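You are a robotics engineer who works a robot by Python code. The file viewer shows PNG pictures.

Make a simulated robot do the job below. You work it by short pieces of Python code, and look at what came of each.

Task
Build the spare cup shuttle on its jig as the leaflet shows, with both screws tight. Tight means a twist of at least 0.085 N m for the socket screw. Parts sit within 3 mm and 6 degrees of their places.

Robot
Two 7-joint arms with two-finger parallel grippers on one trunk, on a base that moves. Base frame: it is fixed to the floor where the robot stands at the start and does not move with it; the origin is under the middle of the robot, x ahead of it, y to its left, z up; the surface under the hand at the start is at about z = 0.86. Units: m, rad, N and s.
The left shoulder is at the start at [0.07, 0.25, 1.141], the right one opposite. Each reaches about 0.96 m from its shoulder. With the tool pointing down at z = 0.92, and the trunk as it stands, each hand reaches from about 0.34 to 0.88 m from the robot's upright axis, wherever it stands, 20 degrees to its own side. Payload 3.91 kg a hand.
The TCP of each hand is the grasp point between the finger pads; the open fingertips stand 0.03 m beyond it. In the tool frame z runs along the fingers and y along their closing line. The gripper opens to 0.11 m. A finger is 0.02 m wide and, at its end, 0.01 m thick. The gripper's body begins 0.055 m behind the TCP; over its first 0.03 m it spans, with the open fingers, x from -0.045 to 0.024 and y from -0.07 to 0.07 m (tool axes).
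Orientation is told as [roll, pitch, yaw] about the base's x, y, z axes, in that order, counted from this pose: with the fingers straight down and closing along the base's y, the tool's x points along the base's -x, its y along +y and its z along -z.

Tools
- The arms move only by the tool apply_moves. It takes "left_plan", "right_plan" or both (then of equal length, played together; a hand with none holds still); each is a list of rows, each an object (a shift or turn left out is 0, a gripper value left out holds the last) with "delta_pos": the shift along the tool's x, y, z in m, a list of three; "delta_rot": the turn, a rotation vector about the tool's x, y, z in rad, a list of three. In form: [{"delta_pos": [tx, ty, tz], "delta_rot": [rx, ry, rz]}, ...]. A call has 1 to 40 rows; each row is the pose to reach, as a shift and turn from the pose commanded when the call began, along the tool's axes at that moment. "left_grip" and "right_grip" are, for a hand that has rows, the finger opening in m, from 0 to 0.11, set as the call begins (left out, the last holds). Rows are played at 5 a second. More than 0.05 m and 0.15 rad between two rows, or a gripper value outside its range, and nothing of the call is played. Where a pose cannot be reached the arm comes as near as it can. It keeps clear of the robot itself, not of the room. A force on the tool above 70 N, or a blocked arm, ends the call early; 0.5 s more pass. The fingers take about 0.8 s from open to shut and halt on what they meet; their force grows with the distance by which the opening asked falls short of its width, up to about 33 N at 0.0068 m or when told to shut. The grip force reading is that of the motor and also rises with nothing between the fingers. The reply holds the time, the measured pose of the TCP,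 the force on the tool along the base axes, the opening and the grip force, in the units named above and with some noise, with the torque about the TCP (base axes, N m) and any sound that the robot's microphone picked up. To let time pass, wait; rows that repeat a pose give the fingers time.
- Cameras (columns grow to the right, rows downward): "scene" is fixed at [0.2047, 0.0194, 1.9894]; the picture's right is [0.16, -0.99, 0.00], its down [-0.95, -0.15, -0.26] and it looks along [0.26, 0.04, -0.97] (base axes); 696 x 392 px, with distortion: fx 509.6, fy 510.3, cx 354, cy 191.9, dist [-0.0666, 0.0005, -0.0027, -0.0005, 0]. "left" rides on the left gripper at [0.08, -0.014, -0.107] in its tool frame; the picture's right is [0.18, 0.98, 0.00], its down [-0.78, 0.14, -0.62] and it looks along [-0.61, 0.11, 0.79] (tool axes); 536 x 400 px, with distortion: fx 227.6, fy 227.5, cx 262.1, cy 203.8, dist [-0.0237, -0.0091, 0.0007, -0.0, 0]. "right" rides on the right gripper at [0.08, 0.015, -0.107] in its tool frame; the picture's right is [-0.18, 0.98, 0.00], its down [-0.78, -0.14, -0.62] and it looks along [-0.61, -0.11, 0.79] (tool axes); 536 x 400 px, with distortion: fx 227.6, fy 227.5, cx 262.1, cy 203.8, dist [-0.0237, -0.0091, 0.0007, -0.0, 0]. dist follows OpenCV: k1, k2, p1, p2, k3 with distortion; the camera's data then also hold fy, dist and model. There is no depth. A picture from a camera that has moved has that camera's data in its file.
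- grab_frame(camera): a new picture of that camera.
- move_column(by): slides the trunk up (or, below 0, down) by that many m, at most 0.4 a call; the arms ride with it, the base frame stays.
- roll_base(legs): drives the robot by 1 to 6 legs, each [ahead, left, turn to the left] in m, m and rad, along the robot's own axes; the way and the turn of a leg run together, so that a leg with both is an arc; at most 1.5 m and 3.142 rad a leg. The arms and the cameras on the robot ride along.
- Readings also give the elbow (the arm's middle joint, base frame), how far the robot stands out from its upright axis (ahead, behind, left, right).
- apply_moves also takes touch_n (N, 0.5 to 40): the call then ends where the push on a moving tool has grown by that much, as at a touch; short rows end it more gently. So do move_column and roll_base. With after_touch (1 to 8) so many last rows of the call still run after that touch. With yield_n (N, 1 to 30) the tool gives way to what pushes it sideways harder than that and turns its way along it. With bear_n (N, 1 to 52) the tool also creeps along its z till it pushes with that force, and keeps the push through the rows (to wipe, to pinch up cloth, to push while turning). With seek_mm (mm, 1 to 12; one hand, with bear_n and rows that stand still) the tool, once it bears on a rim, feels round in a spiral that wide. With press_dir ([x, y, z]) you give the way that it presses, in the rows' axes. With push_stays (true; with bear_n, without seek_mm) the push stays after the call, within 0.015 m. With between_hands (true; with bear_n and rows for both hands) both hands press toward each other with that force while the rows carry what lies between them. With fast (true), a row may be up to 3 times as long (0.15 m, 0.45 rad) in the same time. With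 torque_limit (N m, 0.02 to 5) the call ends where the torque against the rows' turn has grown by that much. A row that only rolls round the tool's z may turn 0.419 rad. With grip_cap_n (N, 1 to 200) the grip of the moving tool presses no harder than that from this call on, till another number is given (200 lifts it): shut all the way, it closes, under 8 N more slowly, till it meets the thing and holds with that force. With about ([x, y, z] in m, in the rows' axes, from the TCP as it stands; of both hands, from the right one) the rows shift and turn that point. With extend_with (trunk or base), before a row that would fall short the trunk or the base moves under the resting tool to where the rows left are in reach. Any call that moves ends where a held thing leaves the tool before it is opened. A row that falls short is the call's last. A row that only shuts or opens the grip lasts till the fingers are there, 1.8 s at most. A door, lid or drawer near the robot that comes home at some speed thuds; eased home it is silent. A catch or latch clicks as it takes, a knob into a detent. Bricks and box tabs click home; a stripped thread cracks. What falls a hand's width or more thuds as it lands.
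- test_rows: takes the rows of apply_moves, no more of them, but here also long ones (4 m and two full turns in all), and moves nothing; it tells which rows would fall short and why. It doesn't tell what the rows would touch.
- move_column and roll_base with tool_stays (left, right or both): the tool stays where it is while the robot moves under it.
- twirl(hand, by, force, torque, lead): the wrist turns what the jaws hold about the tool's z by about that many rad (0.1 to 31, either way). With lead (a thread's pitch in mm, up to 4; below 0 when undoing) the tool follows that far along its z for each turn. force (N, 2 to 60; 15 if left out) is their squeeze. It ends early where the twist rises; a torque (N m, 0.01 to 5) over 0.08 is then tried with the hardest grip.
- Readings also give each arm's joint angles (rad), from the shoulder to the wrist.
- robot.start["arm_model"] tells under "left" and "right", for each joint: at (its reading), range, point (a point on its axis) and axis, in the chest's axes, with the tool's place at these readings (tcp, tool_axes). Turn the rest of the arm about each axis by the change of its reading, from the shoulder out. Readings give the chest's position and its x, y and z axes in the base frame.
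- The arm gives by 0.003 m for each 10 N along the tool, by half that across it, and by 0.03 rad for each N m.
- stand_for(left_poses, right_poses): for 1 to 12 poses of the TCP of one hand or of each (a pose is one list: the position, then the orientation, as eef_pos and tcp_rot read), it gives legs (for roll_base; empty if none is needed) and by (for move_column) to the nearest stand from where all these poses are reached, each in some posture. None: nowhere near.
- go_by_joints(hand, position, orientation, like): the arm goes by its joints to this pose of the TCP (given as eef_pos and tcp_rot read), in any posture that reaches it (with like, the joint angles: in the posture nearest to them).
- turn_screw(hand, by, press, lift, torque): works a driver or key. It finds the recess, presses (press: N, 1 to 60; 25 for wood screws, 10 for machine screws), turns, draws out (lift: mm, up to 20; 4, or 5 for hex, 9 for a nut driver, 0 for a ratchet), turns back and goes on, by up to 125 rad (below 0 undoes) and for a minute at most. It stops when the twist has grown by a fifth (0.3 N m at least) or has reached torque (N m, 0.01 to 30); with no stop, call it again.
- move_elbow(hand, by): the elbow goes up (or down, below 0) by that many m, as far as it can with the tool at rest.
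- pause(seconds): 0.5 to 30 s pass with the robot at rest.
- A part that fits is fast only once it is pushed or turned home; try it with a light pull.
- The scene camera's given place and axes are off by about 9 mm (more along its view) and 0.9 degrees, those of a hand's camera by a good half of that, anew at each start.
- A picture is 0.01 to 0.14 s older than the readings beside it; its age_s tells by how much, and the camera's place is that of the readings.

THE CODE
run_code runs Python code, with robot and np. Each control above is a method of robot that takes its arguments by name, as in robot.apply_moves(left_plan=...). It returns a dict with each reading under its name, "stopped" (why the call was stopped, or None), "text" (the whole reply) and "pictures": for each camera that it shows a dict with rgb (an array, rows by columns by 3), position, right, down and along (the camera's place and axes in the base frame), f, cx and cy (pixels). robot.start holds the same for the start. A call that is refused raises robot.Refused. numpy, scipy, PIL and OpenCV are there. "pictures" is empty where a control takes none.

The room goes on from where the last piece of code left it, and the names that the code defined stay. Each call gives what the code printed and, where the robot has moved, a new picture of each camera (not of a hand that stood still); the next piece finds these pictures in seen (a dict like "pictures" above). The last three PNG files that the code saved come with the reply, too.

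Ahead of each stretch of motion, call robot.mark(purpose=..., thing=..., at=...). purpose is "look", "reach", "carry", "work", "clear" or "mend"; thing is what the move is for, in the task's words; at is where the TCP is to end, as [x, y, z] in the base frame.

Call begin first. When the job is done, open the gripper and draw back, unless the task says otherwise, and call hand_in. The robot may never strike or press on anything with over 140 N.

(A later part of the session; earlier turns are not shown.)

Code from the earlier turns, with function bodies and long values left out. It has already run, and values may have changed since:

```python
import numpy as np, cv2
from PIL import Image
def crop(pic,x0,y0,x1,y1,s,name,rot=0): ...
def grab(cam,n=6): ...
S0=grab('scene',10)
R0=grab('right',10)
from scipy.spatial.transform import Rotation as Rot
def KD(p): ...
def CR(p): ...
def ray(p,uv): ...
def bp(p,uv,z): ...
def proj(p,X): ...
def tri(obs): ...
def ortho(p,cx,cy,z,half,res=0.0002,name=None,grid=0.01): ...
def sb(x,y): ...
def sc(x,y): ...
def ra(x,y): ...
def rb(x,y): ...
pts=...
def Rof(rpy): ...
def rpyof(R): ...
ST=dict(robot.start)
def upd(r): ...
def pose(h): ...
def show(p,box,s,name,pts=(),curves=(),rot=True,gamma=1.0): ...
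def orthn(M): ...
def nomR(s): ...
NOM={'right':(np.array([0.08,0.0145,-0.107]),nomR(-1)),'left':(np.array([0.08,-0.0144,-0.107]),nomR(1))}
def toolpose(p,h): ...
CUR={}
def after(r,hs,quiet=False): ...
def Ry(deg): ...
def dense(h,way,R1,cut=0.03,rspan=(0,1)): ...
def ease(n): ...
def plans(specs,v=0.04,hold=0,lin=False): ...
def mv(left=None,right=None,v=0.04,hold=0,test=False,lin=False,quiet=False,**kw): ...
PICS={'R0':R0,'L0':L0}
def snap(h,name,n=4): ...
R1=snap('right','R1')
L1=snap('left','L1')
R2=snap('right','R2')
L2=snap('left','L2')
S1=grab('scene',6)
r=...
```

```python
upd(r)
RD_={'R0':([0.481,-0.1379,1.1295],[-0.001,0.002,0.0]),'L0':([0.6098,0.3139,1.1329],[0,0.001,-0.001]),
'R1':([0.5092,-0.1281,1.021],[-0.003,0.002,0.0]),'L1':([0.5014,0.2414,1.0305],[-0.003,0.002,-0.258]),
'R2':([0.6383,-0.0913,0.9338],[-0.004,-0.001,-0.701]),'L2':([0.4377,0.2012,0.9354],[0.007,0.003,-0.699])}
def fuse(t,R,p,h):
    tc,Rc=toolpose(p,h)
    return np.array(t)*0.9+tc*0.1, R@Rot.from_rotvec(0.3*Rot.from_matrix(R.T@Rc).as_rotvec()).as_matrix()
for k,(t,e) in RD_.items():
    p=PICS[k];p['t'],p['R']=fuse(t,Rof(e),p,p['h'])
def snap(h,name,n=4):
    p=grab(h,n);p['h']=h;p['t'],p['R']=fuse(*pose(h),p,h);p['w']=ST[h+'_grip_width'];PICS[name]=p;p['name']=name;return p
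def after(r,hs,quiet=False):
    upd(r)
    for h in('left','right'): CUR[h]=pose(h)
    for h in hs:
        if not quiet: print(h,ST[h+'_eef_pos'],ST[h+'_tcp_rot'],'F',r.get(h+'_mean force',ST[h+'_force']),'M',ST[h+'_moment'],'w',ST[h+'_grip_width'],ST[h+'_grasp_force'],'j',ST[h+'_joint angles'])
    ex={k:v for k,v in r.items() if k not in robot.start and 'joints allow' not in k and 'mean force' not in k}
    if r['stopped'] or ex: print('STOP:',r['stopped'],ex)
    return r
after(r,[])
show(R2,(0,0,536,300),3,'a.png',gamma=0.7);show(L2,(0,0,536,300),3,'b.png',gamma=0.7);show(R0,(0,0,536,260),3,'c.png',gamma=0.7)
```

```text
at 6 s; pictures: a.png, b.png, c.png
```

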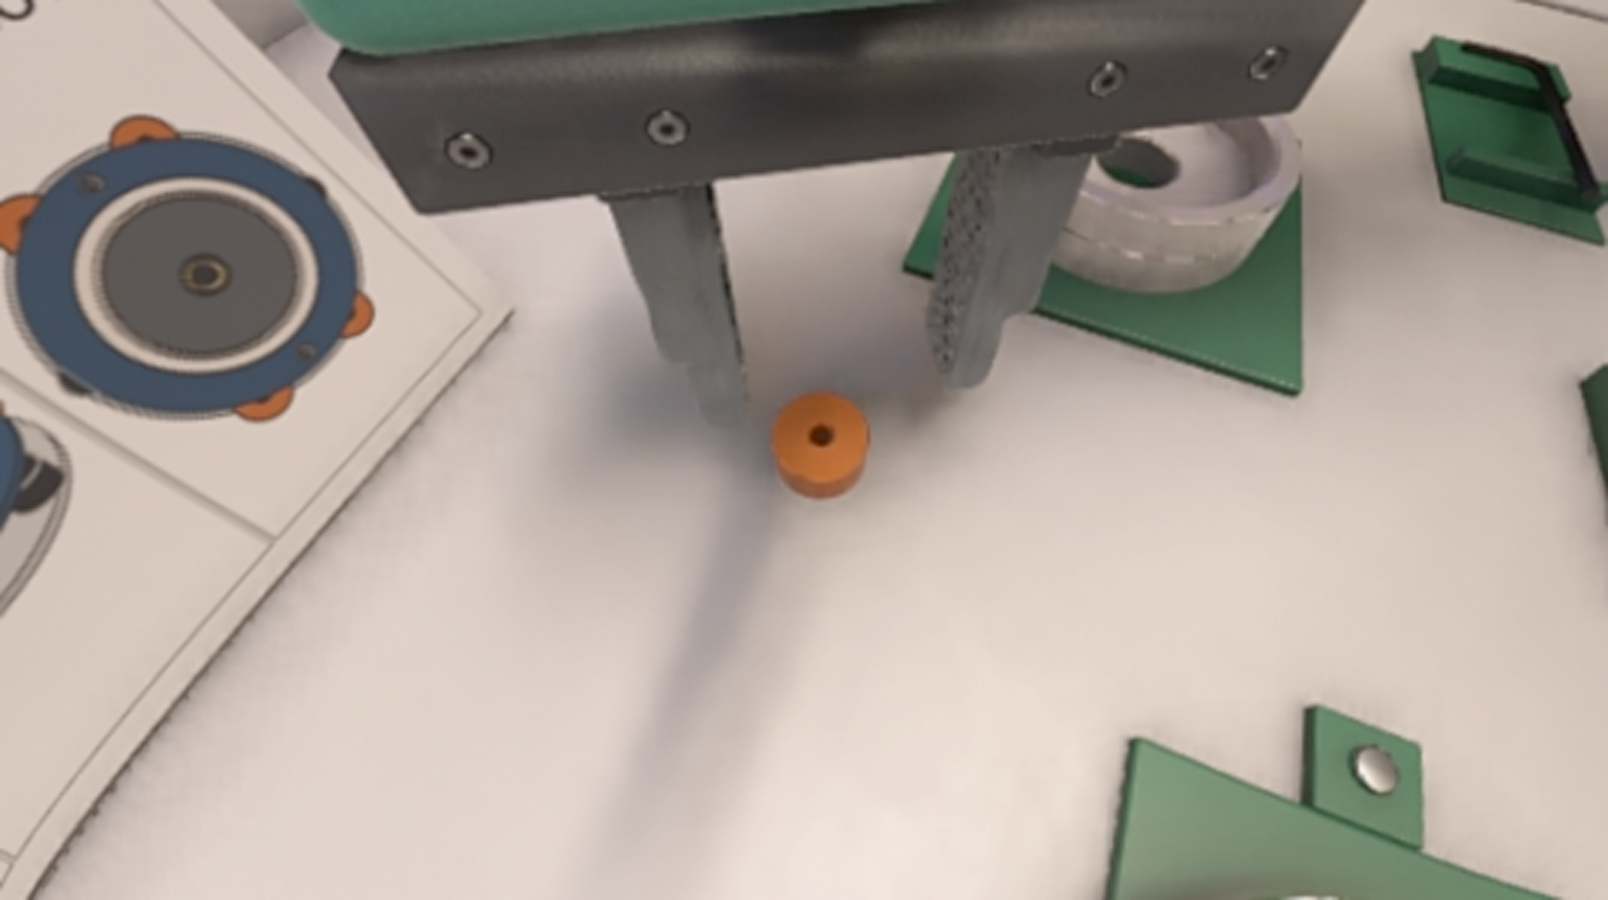

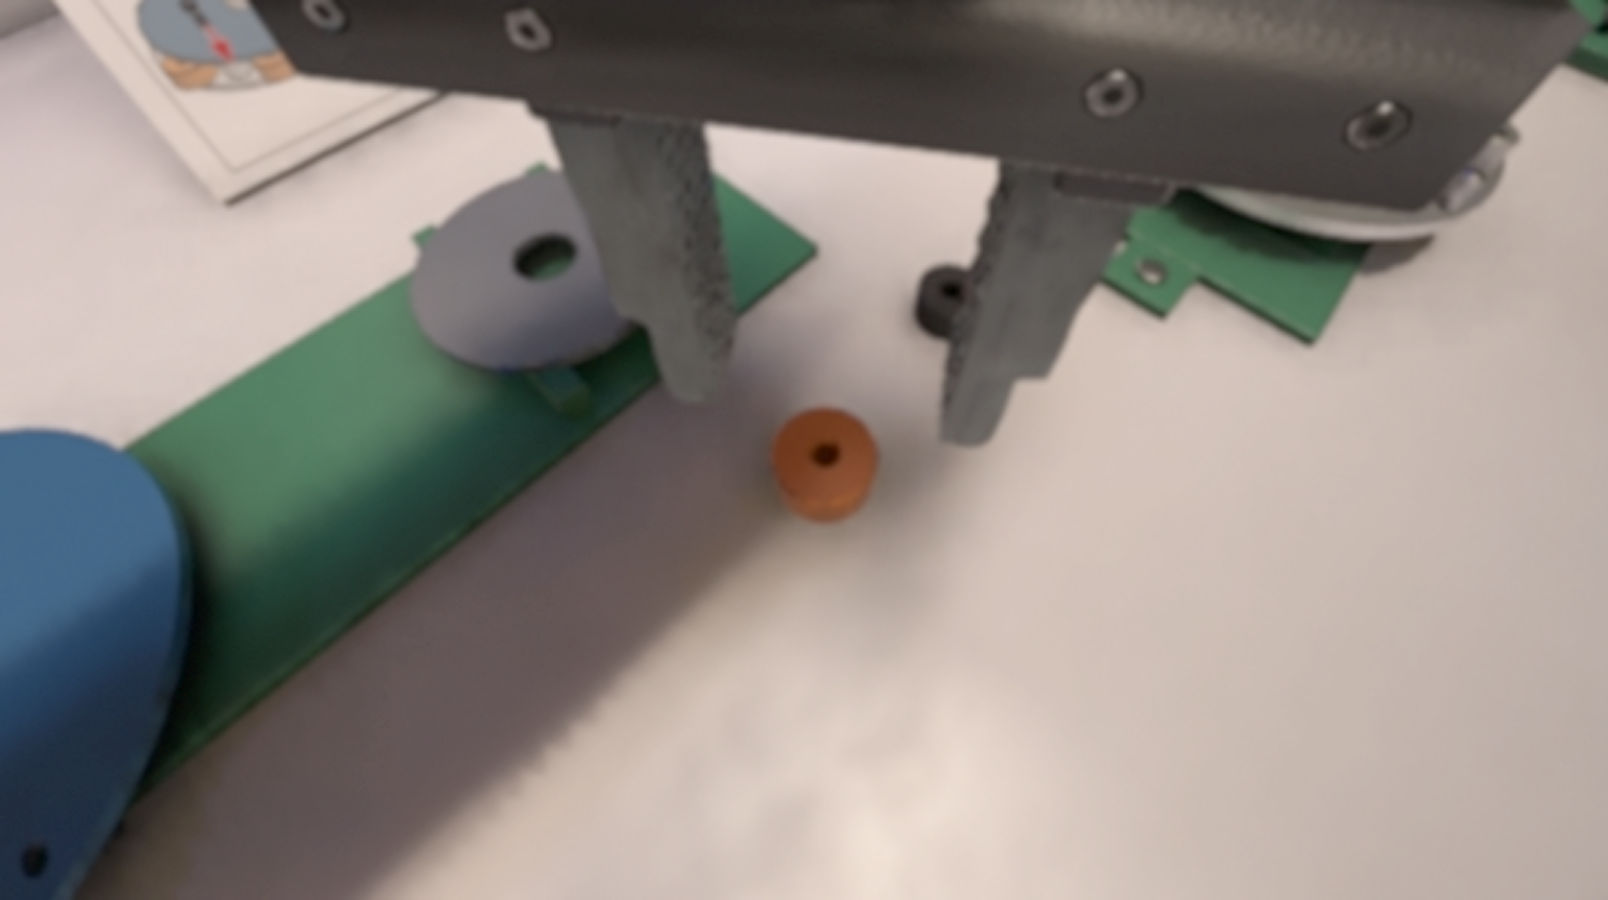

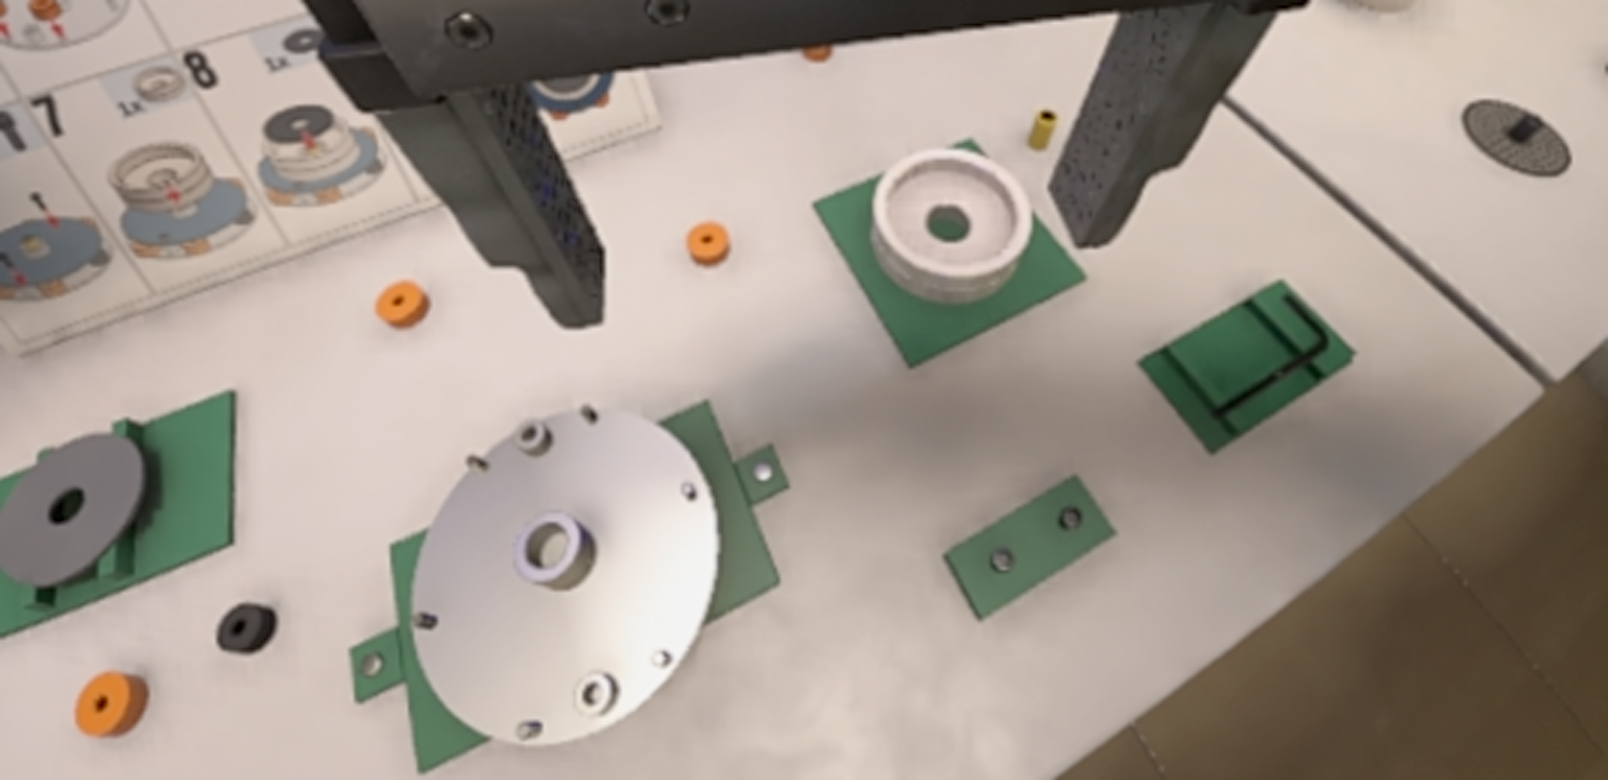

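```python
from scipy.optimize import least_squares
def zz(box,s):
    x0,y0,x1,y1=box
    return lambda x,y:(x0+((x1-x0)*s-x)/s-.5,y0+((y1-y0)*s-y)/s-.5)
z26=zz((0,0,536,260),3);z30=zz((0,0,536,300),3);zl=zz((0,0,300,150),5);zm=zz((280,0,480,200),6)
OBS={}
def add(k,f,**kw):
    OBS.setdefault(k,{}).update({n:np.array(f(*v)) for n,v in kw.items()})
add('R0',z26,o1=(101,704),k1=(239,628),o2=(398,301),o3=(707,239),hub=(547,547),bossF=(529,434),bossN=(592,694),tabL=(371,664),tabR=(763,472),sc1=(1002,560),sc2=(1071,518),jFR=(708,400),jNR=(779,582),jFL=(390,547),jNL=(420,773),cFL=(813,204),cNL=(911,366),cNR=(1086,277),tFR=(231,391),tNR=(230,544),kFL=(1138,361),kNL=(1213,454),tRF=(772,444),tRN=(789,487))
add('R1',z26,o2=(291,239),o3=(699,163),hub=(449,578),bossF=(441,411),tabR=(776,464),tabL=(207,738),k1=(37,672),sc1=(1130,593),sc2=(1223,529),jFR=(697,368),jNR=(802,624),jFL=(247,567),cFL=(836,123),cNL=(976,323),cNR=(1197,210),tFR=(68,352),tNR=(43,556),kFL=(1277,318),kNL=(1394,438),tRF=(787,428),tRN=(813,486))
add('R2',z30,o3=(821,435),tabR=(1377,769),jFR=(1137,738),cFL=(904,265),cNL=(1302,388),tRF=(1315,705),tRN=(1421,744),kFL=(1414,52) if 0 else (1447,199),kNL=(1605,240))
add('L1',z26,o1=(961,637),k1=(1117,527),o3=(1424,111),k2=(302,92),disc=(807,360),tFR=(916,238),tNR=(1016,420),tFL=(128,497),tNL=(101,768),jFL=(1240,436),jNL=(1441,719),tabL=(1309,582),cFL=(1503,88),chF=(268,403),chN=(384,701),chC=(318,537))
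add('L2',z30,o1=(825,454),k1=(951,290),disc=(546,257),tNR=(818,248),jNL=(1314,337),tabL=(1151,270),chN=(33,860))
add('L0',zl,o2=(934,345),tFR=(607,444),disc=(410,685));add('L0',zm,k2=(736,205),tFL=(391,1004),chF=(634,923))
add('S',sb,o1=(688,511),k1=(829,474),o2=(984,139),o3=(1395,173),hub=(1185,491),bossF=(1163,373),bossN=(1205,629),tabL=(963,547),tabR=(1397,487),disc=(628,296),jFR=(1351,385),jNR=(1389,598),jFL=(976,436),jNL=(1006,655),tFR=(776,196),tNR=(798,383),tFL=(84,289),tNL=(94,479),chF=(198,238),chN=(301,458),chC=(249,346))
add('S',sc,sc1=(376,951),sc2=(468,939),kFL=(642,806),kNL=(673,938),cFL=(301,453))
TOB={'right':{'sA+':z30(469,151),'sB+':z30(667,129),'sB-':z30(1107,78),'sA-':z30(1268,61)},'left':{'sA+':z30(323,11),'sB+':z30(528,30),'sB-':z30(1112,92),'sA-':z30(1378,125)}}
zf=lambda x,y:(100+x/5-.5,120+y/5-.5)
FT={'right':{(1,-1):zf(384,286),(-1,-1):zf(434,386),(1,1):zf(1176,160),(-1,1):zf(1172,280)},'left':{(1,-1):zf(339,122),(-1,-1):zf(349,256),(1,1):zf(1233,269),(-1,1):zf(1180,385)}}
S0['h']=None;PICS['S']=S0
def rv(v): return Rot.from_rotvec(v).as_matrix()
def pcam(p,Xc):
    x=Xc[...,0]/Xc[...,2];y=Xc[...,1]/Xc[...,2];r2=x*x+y*y
    k1,k2,p1,p2,k3=p['dist'];f=1+k1*r2+k2*r2*r2
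    return np.stack([p['f']*(x*f+2*p1*x*y+p2*(r2+2*x*x))+p['cx'],p['fy']*(y*f+p1*(r2+2*y*y)+2*p2*x*y)+p['cy']],-1)
HE={h:np.zeros(6) for h in NOM};DP={}
def hand_eye(h,d): c,Rc=NOM[h];return c+d[:3],rv(d[3:])@Rc
def campose(p,he,dp):
    if p['h'] is None: return np.array(S0['position'])+dp[:3],rv(dp[3:])@orthn(CR(S0))
    c,Rc=hand_eye(p['h'],he[p['h']]);R=rv(dp[3:])@p['R'];return p['t']+dp[:3]+R@c,R@Rc
def cal(k,usedp=True):
    p=PICS[k] if isinstance(k,str) else k
    if p.get('h') is None: p=dict(p,h=None);dp=DP['S']
    else: dp=DP.get(k,np.zeros(6)) if usedp else np.zeros(6)
    o,R=campose(p,HE,dp);return dict(p,position=o,right=R[:,0],down=R[:,1],along=R[:,2])
def ba():
    global PT
    names=sorted({n for o in OBS.values() for n in o});ks=list(OBS)
    X0=np.array([tri([(PICS[k],OBS[k][n]) for k in ks if n in OBS[k]])[0] for n in names])
    def un(x):
        he={'right':x[:6],'left':x[6:12]};dp={k:x[12+6*i:18+6*i] for i,k in enumerate(ks)};j=12+6*len(ks)
        return he,dp,x[j:j+7],dict(zip(names,x[j+7:].reshape(-1,3)))
    def res(x,pr=False):
        he,dp,g,X=un(x);r=[]
        for h in he: r+=[he[h][:3]/0.005,he[h][3:]/0.01]
        for k in ks:
            s=(0.01,0.016) if k=='S' else (0.0005,0.001)
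            r+=[dp[k][:3]/s[0],dp[k][3:]/s[1]]
            o,R=campose(PICS[k],he,dp[k]);e=pcam(PICS[k],(np.array([X[n] for n in OBS[k]])-o)@R)-np.array(list(OBS[k].values()))
            r.append(e.ravel()/0.35)
            if pr: print(k,dp[k],'rms',e.std().round(2),[(n,q.round(1)) for n,q in zip(OBS[k],e) if abs(q).max()>0.7])
        for h in he:
            c,Rc=hand_eye(h,he[h])
            Q=[[g[0],(g[2] if n[1]=='A' else g[3])*(1 if n[2]=='+' else -1),g[1]] for n in TOB[h]]+[[a*g[4],b*g[5],g[6]] for a,b in FT[h]]
            e=pcam(R0,(np.array(Q)-c)@Rc)-np.array(list(TOB[h].values())+list(FT[h].values()));r.append(e.ravel()/0.5)
            if pr: print(h,he[h],e.ravel().round(1))
        r.append((g[4:]-[0.01,0.055,0.03])/[0.001,0.0005,0.002])
        return np.concatenate(r)
    x0=np.r_[np.zeros(12+6*len(ks)),[0.02,-0.065,0.05,0.025,0.01,0.055,0.03],X0.ravel()]
    s=least_squares(res,x0,loss='soft_l1',f_scale=2,x_scale=0.001);res(s.x,True)
    he,dp,g,PT=un(s.x);HE.update(he);DP.update(dp);sd=np.sqrt(np.diag(np.linalg.inv(s.jac.T@s.jac)))
    print('g',g,'sd',sd[:12])
    for n in names: print(n,PT[n],un(sd)[3][n])
ba()
```

```text
R0 [ 0.0001 -0.0001 -0.     -0.0004 -0.0001 -0.0005] rms 0.17 []
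R1 [-0.0001 -0.0006 -0.0005 -0.0004  0.0001  0.0006] rms 0.14 []
R2 [-0.      0.0003 -0.     -0.0001  0.      0.    ] rms 0.17 []
L1 [ 0.0003  0.0002  0.0001 -0.0003 -0.0006  0.0003] rms 0.21 []
L2 [ 0.0001  0.0006  0.0003  0.0001  0.0001 -0.0002] rms 0.18 []
L0 [-0.0003 -0.0005  0.0001 -0.0003  0.0005 -0.0001] rms 0.18 []
S [ 0.0113 -0.0079 -0.0231  0.0078  0.0038 -0.0102] rms 0.26 [('jNL', array([ 0.3, -0.7])), ('kFL', array([-0. ,  0.7]))]
right [ 0.0047  0.0045 -0.0041 -0.0024 -0.015  -0.0051] [ 0.1  0.2 -0.1  0.5 -0.2 -0.3 -0.1 -0.4  0.4 -0.   0.1  0.4  0.2  0.2
  0.4 -0.2]
left [-0.0067  0.0044  0.0087  0.0033 -0.0033 -0.0004] [-0.2  0.1 -0.   0.  -0.  -0.2 -0.   0.   0.2 -0.1  0.3  0.3  0.1 -0.
 -0.1 -0.2]
g [ 0.0236 -0.065   0.0459  0.0252  0.0094  0.056   0.029 ] sd [0.0009 0.0004 0.0021 0.0017 0.0026 0.0015 0.0007 0.0002 0.0021 0.0013
 0.0025 0.0014]
bossF [0.5245 0.0051 0.9002] [0.001  0.0009 0.0028]
bossN [ 0.4145 -0.0278  0.9004] [0.0008 0.0008 0.0035]
cFL [ 0.6631 -0.1588  0.8646] [0.0008 0.0008 0.0024]
cNL [ 0.5403 -0.1959  0.8652] [0.0007 0.0007 0.0023]
cNR [ 0.5753 -0.3159  0.8689] [0.0022 0.0027 0.0045]
chC [0.4795 0.4106 0.8815] [0.0011 0.0022 0.0041]
chF [0.5264 0.4457 0.8808] [0.0009 0.001  0.0026]
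chN [0.4334 0.3754 0.8831] [0.0008 0.0009 0.0025]
disc [0.529  0.2464 0.8816] [0.0008 0.0005 0.0023]
hub [ 0.4692 -0.0112  0.9138] [0.0008 0.0009 0.0028]
jFL [0.4925 0.0832 0.8646] [0.0007 0.0005 0.0022]
jFR [ 0.5411 -0.0786  0.8637] [0.0007 0.0005 0.0023]
jNL [0.3988 0.0549 0.864 ] [0.0007 0.0006 0.0022]
jNR [ 0.4459 -0.1066  0.8696] [0.0009 0.0005 0.0052]
k1 [0.4645 0.1446 0.8723] [0.0007 0.0005 0.0022]
k2 [0.6962 0.5004 0.8742] [0.0017 0.0016 0.003 ]
kFL [ 0.5196 -0.3256  0.8636] [0.0008 0.0009 0.0023]
kNL [ 0.4639 -0.343   0.8634] [0.0009 0.0009 0.0023]
o1 [0.4381 0.2039 0.8719] [0.0007 0.0005 0.0023]
o2 [0.6298 0.1012 0.8722] [0.0009 0.0006 0.0024]
o3 [ 0.6411 -0.087   0.8733] [0.0008 0.0006 0.0023]
sc1 [ 0.4344 -0.2091  0.8845] [0.0008 0.0011 0.0035]
sc2 [ 0.4458 -0.2482  0.8832] [0.0009 0.0012 0.0032]
tFL [0.4998 0.5001 0.8631] [0.001  0.0013 0.0028]
tFR [0.5911 0.1927 0.8635] [0.0008 0.0005 0.0023]
tNL [0.4148 0.4741 0.8634] [0.0009 0.0019 0.0032]
tNR [0.506  0.167  0.8627] [0.0008 0.0005 0.0023]
tRF [ 0.511  -0.1109  0.8638] [0.0007 0.0005 0.0022]
tRN [ 0.4884 -0.1175  0.8642] [0.0007 0.0005 0.0022]
tabL [0.4421 0.0816 0.8667] [0.0007 0.0005 0.0022]
tabR [ 0.4971 -0.1048  0.8673] [0.0007 0.0005 0.0022]
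at 6 s; pictures: none, as the robot has not moved
```

```python
def truepose(k):
    p=PICS[k];dp=DP.get(k,np.zeros(6));return p['t']+dp[:3],rv(dp[3:])@p['R']
Z=[{'delta_pos':[0,0,0],'delta_rot':[0,0,0]}]
def grip(left=None,right=None,n=1,**kw):
    a={};hs=[]
    for h,g in(('left',left),('right',right)):
        if g is not None: a[h+'_plan']=Z*n;a[h+'_grip']=g;hs.append(h)
    return after(robot.apply_moves(**a,**kw),hs)
CUR['right']=truepose('R2');CUR['left']=truepose('L2')
robot.mark(purpose='reach',thing='orange rollers',at=[0.641,-0.087,0.892])
r=mv(left=dict(way=[[0.4381,0.2039,0.8918]],R=Ry(-40)),right=dict(way=[[0.6411,-0.087,0.892]],R=Ry(-40)),v=0.015,hold=1)
R3=snap('right','R3');L3=snap('left','L3')
for k,n in(('R3','o3'),('L3','o1')):
    t,R=truepose(k);print(R.T@(PT[n]-t))
a=show(R3,(190,120,340,230),6,None,pts=proj(cal('R3'),PT['o3']),gamma=0.7);b=show(L3,(190,120,340,230),6,None,pts=proj(cal('L3'),PT['o1']),gamma=0.7)
Image.fromarray(np.hstack([b,a])).save('a.png')
```

```text
left [0.4379, 0.2047, 0.8908] [0.001, -0.002, -0.698] F [0.7, -0.1, 0.0] M [-0.01, 0.03, -0.02] w 0.045 0.1 j [1.389, 0.925, -1.545, 2.244, 1.407, -1.543, 0.621]
right [0.6406, -0.0871, 0.8925] [0.008, 0.001, -0.69] F [-0.7, -0.5, -0.6] M [-0.01, 0.0, -0.01] w 0.0453 0.0 j [1.435, 0.438, -1.517, 1.499, -1.698, 1.546, -1.391]
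[-0.0004  0.0001  0.0193]
[-0.0007 -0.0004  0.019 ]
at 8 s; pictures: scene, right, left, a.png
```

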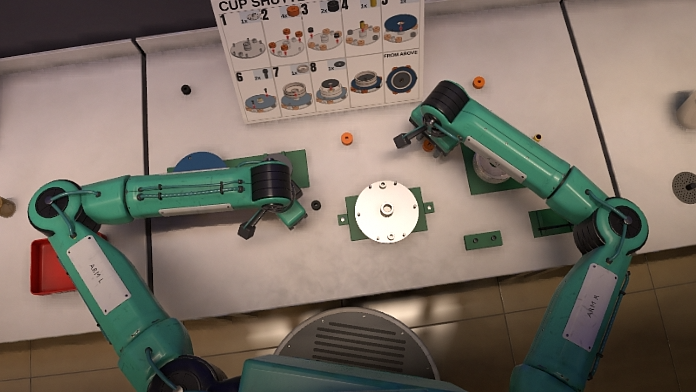

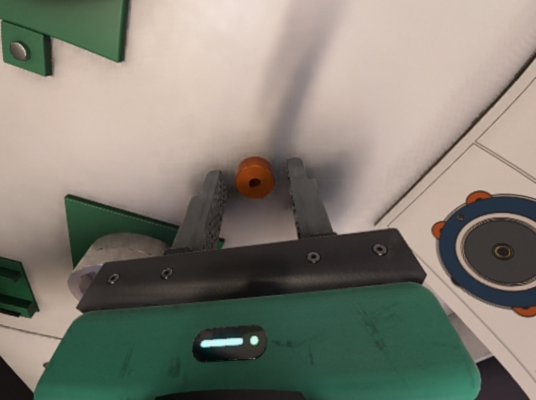

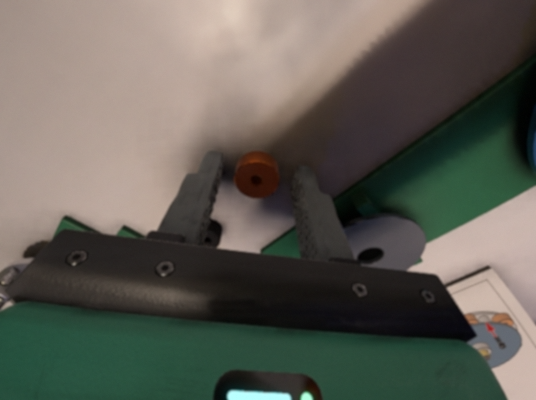

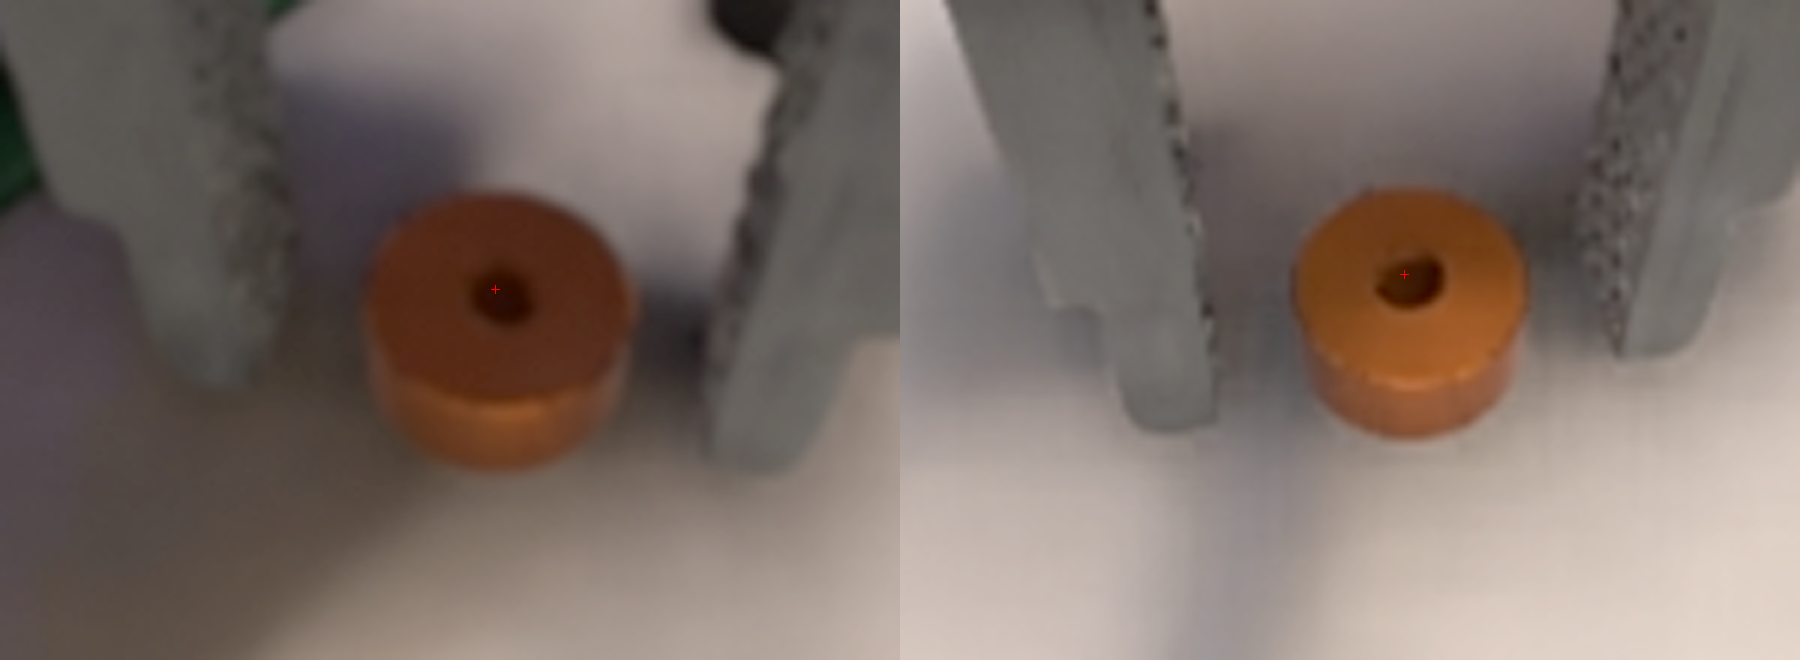

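```python
C0=np.array([0.4693,-0.0113]);A0=np.radians(16.65)
PIN={}
for n in('pFL','pFR','pL','pR','pNL','pNR'):
    a=bp(cal('R0'),pts[n][1],0.899);b=bp(cal('S'),pts[n][0],0.898);PIN[n]=a
    d=a[:2]-C0;print(n,a,b,np.linalg.norm(d),np.degrees(np.arctan2(d[1],d[0])-A0))
grip(left=0.018,right=0.018,grip_cap_n=22)
R4=snap('right','R4');L4=snap('left','L4')
tg=[*PIN['pFR'][:2],0.945]
robot.mark(purpose='carry',thing='orange roller',at=[*tg[:2],0.92])
r=mv(right=dict(way=[[0.641,-0.087,0.955],[0.56,-0.035,0.955],tg],R=Ry(-40)),v=0.035,hold=2)
R5=snap('right','R5')
show(R5,(130,0,480,240),5,'a.png',pts=proj(cal('R5'),np.array(list(PIN.values())+[PT['bossF'],PT['hub']])),gamma=0.7)
```

```text
pFL [0.5166 0.032  0.899 ] [0.5167 0.0314 0.898 ] 0.06413119232575534 25.79403077971404
pFR [ 0.5322 -0.0222  0.899 ] [ 0.5334 -0.0222  0.898 ] 0.06380108132156163 -26.52491477122771
pL [0.4522 0.046  0.899 ] [0.4517 0.0472 0.898 ] 0.05984738477234715 89.9646414255854
pR [ 0.487  -0.0705  0.899 ] [ 0.4867 -0.0705  0.898 ] 0.06174952701724087 -89.99859759066238
pNL [ 0.4061 -0.0007  0.899 ] [ 0.4067 -0.0008  0.898 ] 0.06402939920244984 153.84599731007498
pNR [ 0.4223 -0.0552  0.899 ] [ 0.4221 -0.0548  0.898 ] 0.0643065122128538 -153.56016975459812
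left [0.4383, 0.2046, 0.8912] [-0.006, -0.002, -0.698] F [-0.13, -0.09, 0.0] M [0.02, -0.01, -0.01] w 0.0255 19.2 j [1.389, 0.925, -1.543, 2.243, 1.412, -1.543, 0.618]
right [0.6403, -0.0867, 0.8926] [0.006, 0.002, -0.69] F [0.1, -0.1, 0.07] M [0.04, -0.01, -0.02] w 0.0259 19.3 j [1.435, 0.436, -1.518, 1.497, -1.696, 1.55, -1.391]
right [0.534, -0.0218, 0.9462] [0.007, 0.002, -0.698] F [-0.08, 0.05, -0.27] M [0.05, 0.03, 0.0] w 0.0259 19.6 j [1.51, 0.393, -1.506, 1.796, -1.621, 1.618, -1.044]
at 11 s; pictures: scene, right, left, a.png
```

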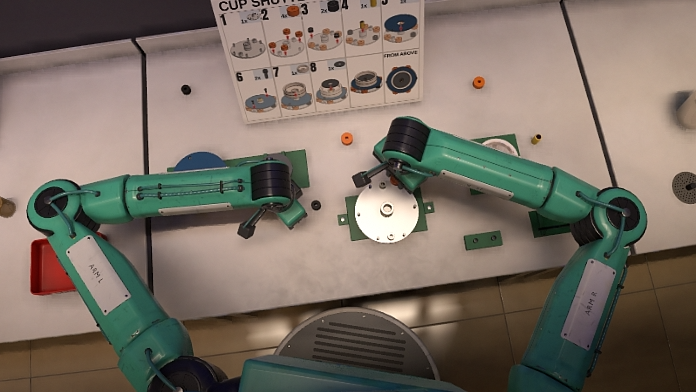

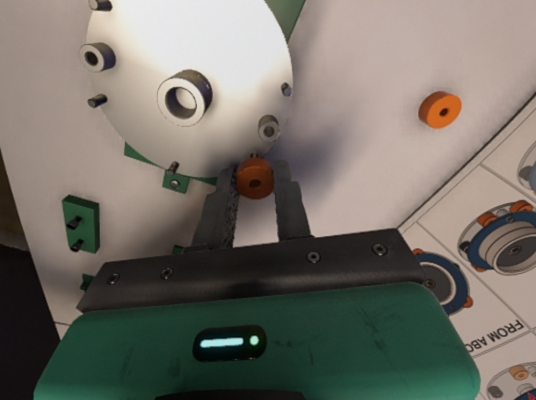

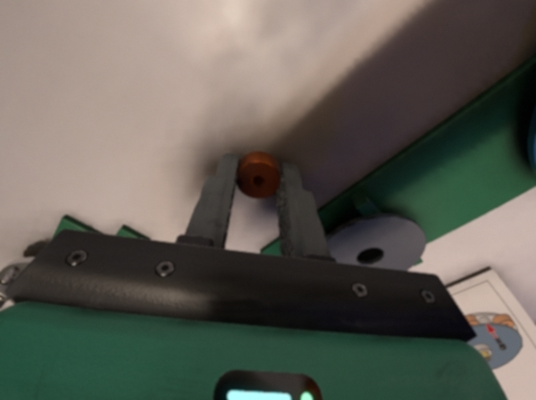

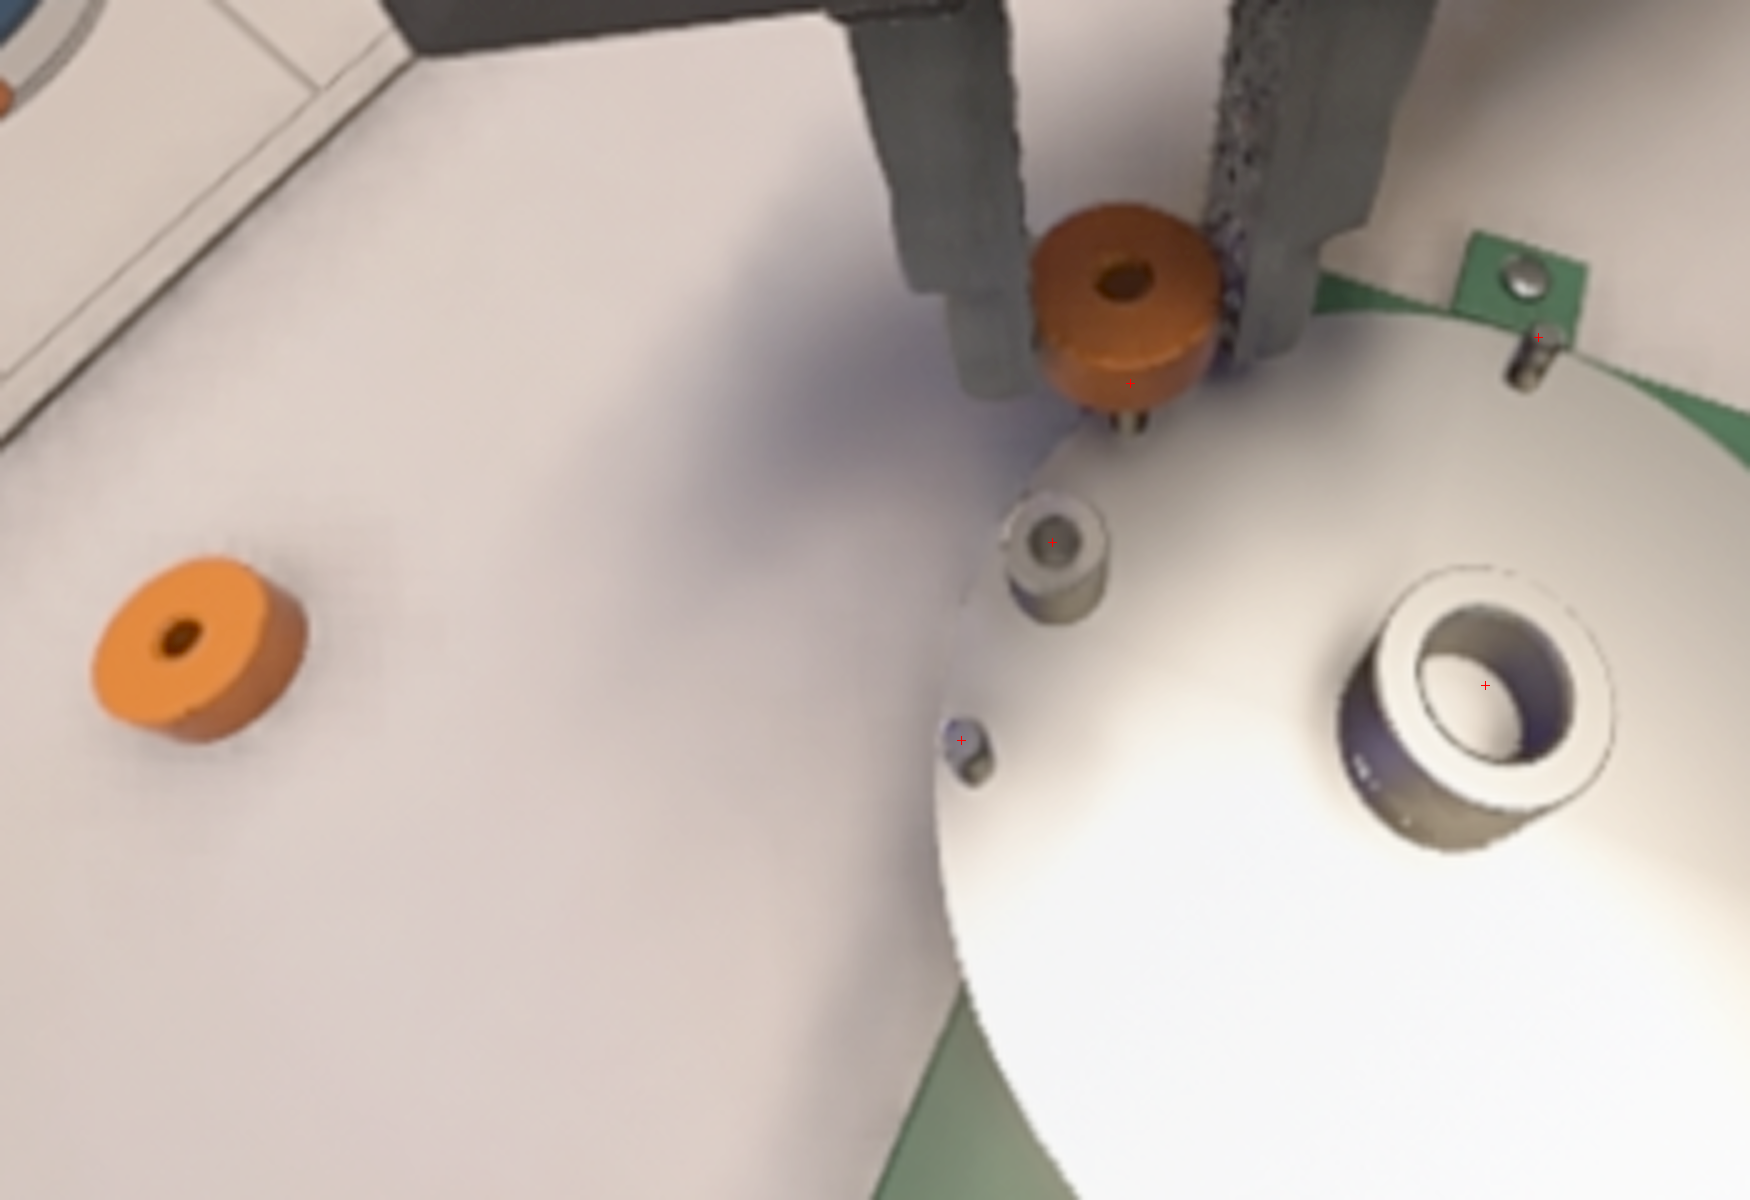

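```python
from scipy.ndimage import map_coordinates, gaussian_filter1d
def prj(p,X): return pcam(p,(np.asarray(X,float)-p['position'])@CR(p))
def circ(X,r,a): return np.array(X)+r*np.stack([np.cos(a),np.sin(a),0*a],-1)
def edges(p,uv,nrm,w=2.5,sig=0.5):
    s=np.arange(-w-1.5,w+1.51,0.1);Q=uv[:,None]+s[None,:,None]*nrm[:,None]
    im=p['f32'];g=0
    for c in range(3):
        g=g+gaussian_filter1d(map_coordinates(im[...,c],[Q[...,1],Q[...,0]],order=3,mode='nearest'),sig*10,axis=1,order=1)**2
    g=np.sqrt(g)*10;m=abs(s)<=w;g=g[:,m];s=s[m];i=(g*np.exp(-0.5*(s/w)**2*0.3)).argmax(1)
    ok=(i>0)&(i<len(s)-1)&(uv[:,0]>3)&(uv[:,1]>3)&(uv[:,0]<im.shape[1]-4)&(uv[:,1]<im.shape[0]-4)
    st=g[np.arange(len(i)),i]
    return uv+s[i][:,None]*nrm,ok&(st>3),st
def fitc(p,X,r,fixr=False,arc=None,w=3,n=72,freez=False):
    x=np.array([X[0],X[1],X[2],r],float)
    a=np.linspace(0,2*np.pi,n,endpoint=False) if arc is None else np.radians(np.concatenate([np.linspace(*q,n//len(arc)) for q in arc]))
    idx=[0,1]+([2] if freez else [])+([] if fixr else [3])
    for ww in(w,min(w,2),1.5):
        uv=prj(p,circ(x[:3],x[3],a));T=prj(p,circ(x[:3],x[3],a+1e-3))-uv;N=np.stack([T[:,1],-T[:,0]],-1);N/=np.linalg.norm(N,axis=1)[:,None]
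        E,ok,st=edges(p,uv,N,ww)
        def res(y):
            z=x.copy();z[idx]=y;return ((prj(p,circ(z[:3],z[3],a))-E)*N).sum(1)[ok]
        s=least_squares(res,x[idx],loss='cauchy',f_scale=0.3,x_scale=1e-3);x[idx]=s.x
    return dict(X=x[:3],r=x[3],uv=prj(p,x[:3]),E=E[ok],med=np.median(abs(s.fun)),n=ok.sum(),cu=prj(p,circ(x[:3],x[3],a)))
def toolcam(k):
    p=PICS[k];c,Rc=hand_eye(p['h'],HE[p['h']]);return dict(p,position=c,right=Rc[:,0],down=Rc[:,1],along=Rc[:,2])
z5=zz((130,0,480,240),5)
add('R5',z5,hub=(1495,683),bossF=(1054,541),tabR=(1526,276),o2=(181,638),tRF=(1477,231),tRN=(1588,264))
OBS['R5']['bossN']=np.array([91.,58.]);OBS['R5']['sc1']=np.array([69.5,226.]);del OBS['R5']['sc1']
ba()
cs=[]
for k in('R0','R1','R2','R5','L1','L2'):
    for n,rr in(('hub',0.0092),('hub',0.014),('bossF',0.0033),('bossF',0.007),('bossN',0.0033),('bossN',0.007),('o1',0.0035),('o2',0.0035),('o3',0.0035)):
        if n in OBS[k]:
            p=cal(k);f=fitc(p,bp(p,OBS[k][n],PT[n][2]),rr,w=1.5);print(k,n,f['X'],round(f['r'],4),(f['uv']-OBS[k][n]).round(2),round(f['med'],2),f['n'])
            if k=='R5': cs.append(f['cu'])
show(R5,(50,0,310,270),5,'a.png',curves=cs,gamma=0.8)
```

```text
R0 [ 0.0001 -0.0001  0.0001 -0.0004 -0.0001 -0.0007] rms 0.18 []
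R1 [-0.0001 -0.0005 -0.0004 -0.0004  0.0002  0.0005] rms 0.15 []
R2 [-0.0003  0.0003  0.0001 -0.0001  0.0002  0.0001] rms 0.17 []
L1 [ 0.0003  0.0003  0.0001 -0.0003 -0.0007  0.0003] rms 0.21 []
L2 [ 0.      0.0006  0.0004  0.0001  0.0001 -0.0002] rms 0.19 []
L0 [-0.0003 -0.0005  0.0001 -0.0003  0.0005 -0.0001] rms 0.19 []
S [ 0.0119 -0.0086 -0.0232  0.0085  0.0043 -0.0101] rms 0.26 [('jNL', array([ 0.3, -0.7]))]
R5 [ 0.0004 -0.     -0.0005  0.0001 -0.0002  0.0002] rms 0.18 []
right [ 0.0046  0.0043 -0.0041 -0.003  -0.0144 -0.0054] [ 0.1  0.1 -0.1  0.5 -0.2 -0.3 -0.1 -0.4  0.4 -0.   0.1  0.4  0.2  0.2
  0.4 -0.2]
left [-0.0068  0.0044  0.0087  0.0036 -0.003  -0.0002] [-0.2  0.2 -0.1  0.  -0.  -0.2 -0.   0.   0.2 -0.   0.3  0.3  0.  -0.1
 -0.1 -0.2]
g [ 0.0238 -0.0651  0.0457  0.0251  0.0094  0.056   0.029 ] sd [0.0008 0.0004 0.0021 0.0016 0.0024 0.0015 0.0007 0.0002 0.0021 0.0013
 0.0023 0.0014]
bossF [0.5244 0.005  0.9007] [0.0006 0.0005 0.0022]
bossN [ 0.4141 -0.0277  0.9012] [0.0006 0.0006 0.0022]
cFL [ 0.6628 -0.1587  0.8648] [0.0008 0.0008 0.0024]
cNL [ 0.5401 -0.1958  0.8654] [0.0007 0.0007 0.0022]
cNR [ 0.5752 -0.3158  0.8688] [0.0022 0.0027 0.0044]
chC [0.4796 0.4107 0.8813] [0.0011 0.0022 0.0041]
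chF [0.5264 0.4457 0.8808] [0.0009 0.001  0.0026]
chN [0.4334 0.3754 0.8833] [0.0007 0.0009 0.0024]
disc [0.5289 0.2464 0.8816] [0.0008 0.0005 0.0023]
hub [ 0.469  -0.0116  0.9149] [0.0006 0.0005 0.0021]
jFL [0.4924 0.0832 0.8648] [0.0006 0.0005 0.0022]
jFR [ 0.5409 -0.0785  0.8641] [0.0006 0.0005 0.0022]
jNL [0.3987 0.055  0.8642] [0.0006 0.0006 0.0022]
jNR [ 0.4458 -0.1065  0.8696] [0.0008 0.0005 0.0051]
k1 [0.4643 0.1447 0.8725] [0.0006 0.0005 0.0022]
k2 [0.6962 0.5003 0.8741] [0.0017 0.0016 0.003 ]
kFL [ 0.5195 -0.3254  0.8636] [0.0008 0.0009 0.0023]
kNL [ 0.4638 -0.3428  0.8634] [0.0008 0.0009 0.0023]
o1 [0.438  0.2039 0.8721] [0.0006 0.0005 0.0023]
o2 [0.6296 0.1013 0.8723] [0.0008 0.0005 0.0023]
o3 [ 0.6409 -0.0869  0.8734] [0.0007 0.0006 0.0023]
sc1 [ 0.4344 -0.209   0.8845] [0.0007 0.0011 0.0035]
sc2 [ 0.4458 -0.2481  0.8832] [0.0008 0.0012 0.0032]
tFL [0.4998 0.5001 0.863 ] [0.0009 0.0013 0.0027]
tFR [0.5909 0.1927 0.8637] [0.0008 0.0005 0.0023]
tNL [0.4148 0.4742 0.8632] [0.0008 0.0019 0.0032]
tNR [0.5058 0.167  0.8629] [0.0007 0.0005 0.0022]
tRF [ 0.5107 -0.1109  0.864 ] [0.0006 0.0005 0.0022]
tRN [ 0.4884 -0.1174  0.8647] [0.0006 0.0005 0.0022]
tabL [0.442  0.0817 0.8669] [0.0006 0.0005 0.0022]
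tabR [ 0.497  -0.1048  0.8675] [0.0006 0.0005 0.0022]
R0 hub [ 0.4695 -0.0118  0.9149] 0.0093 [-0.13  0.4 ] 0.12 72
R0 hub [ 0.4693 -0.0121  0.9149] 0.0131 [-0.38  0.29] 0.1 55
R0 bossF [0.5246 0.0049 0.9007] 0.0035 [-0.07 -0.06] 0.09 72
R0 bossF [0.5231 0.0035 0.9007] 0.0056 [-0.98 -0.94] 0.09 49
R0 bossN [ 0.4144 -0.0282  0.9012] 0.0038 [-0.19  0.04] 0.08 63
R0 bossN [ 0.4142 -0.0298  0.9012] 0.0057 [-1.57  0.15] 0.15 48
R0 o1 [0.4383 0.2039 0.8721] 0.003 [-0.26  0.06] 0.01 72
R0 o2 [0.6294 0.101  0.8723] 0.003 [-0.14 -0.06] 0.02 72
R0 o3 [ 0.6408 -0.087   0.8734] 0.003 [ 0.  -0.2] 0.1 72
R1 hub [ 0.4692 -0.0115  0.9149] 0.0092 [0.12 0.4 ] 0.15 72
R1 hub [ 0.4692 -0.0115  0.9149] 0.0133 [0.05 0.39] 0.11 72
R1 bossF [0.5245 0.0046 0.9007] 0.0033 [-0.33  0.25] 0.08 72
R1 bossF [0.5246 0.0049 0.9007] 0.0071 [-0.09  0.32] 0.15 70
R1 o2 [0.6296 0.1012 0.8723] 0.003 [-0.04  0.09] 0.04 72
R1 o3 [ 0.6408 -0.087   0.8734] 0.003 [-0.24 -0.07] 0.01 72
R2 o3 [ 0.6405 -0.087   0.8734] 0.0033 [-0.18 -0.33] 0.09 72
R5 hub [ 0.4691 -0.0116  0.9149] 0.0092 [0.07 0.01] 0.1 72
R5 hub [ 0.4691 -0.0114  0.9149] 0.0134 [ 0.25 -0.15] 0.1 72
R5 bossF [0.5244 0.0049 0.9007] 0.0039 [-0.23 -0.18] 0.09 72
R5 bossF [0.525  0.0052 0.9007] 0.0071 [0.62 0.09] 0.21 67
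R5 bossN [ 0.414  -0.0278  0.9012] 0.0038 [-0.18  0.16] 0.06 72
R5 bossN [ 0.4143 -0.0275  0.9012] 0.0068 [0.43 0.02] 0.08 64
R5 o2 [0.6295 0.1013 0.8723] 0.0031 [-0.06 -0.05] 0.09 72
L1 o1 [0.4378 0.2039 0.8721] 0.0037 [-0.21 -0.33] 0.02 72
L1 o3 [ 0.6408 -0.0868  0.8734] 0.0034 [-0.21  0.05] 0.11 72
L2 o1 [0.4374 0.2037 0.8721] 0.0032 [-0.38 -0.39] 0.11 72
at 11 s; pictures: a.png
```

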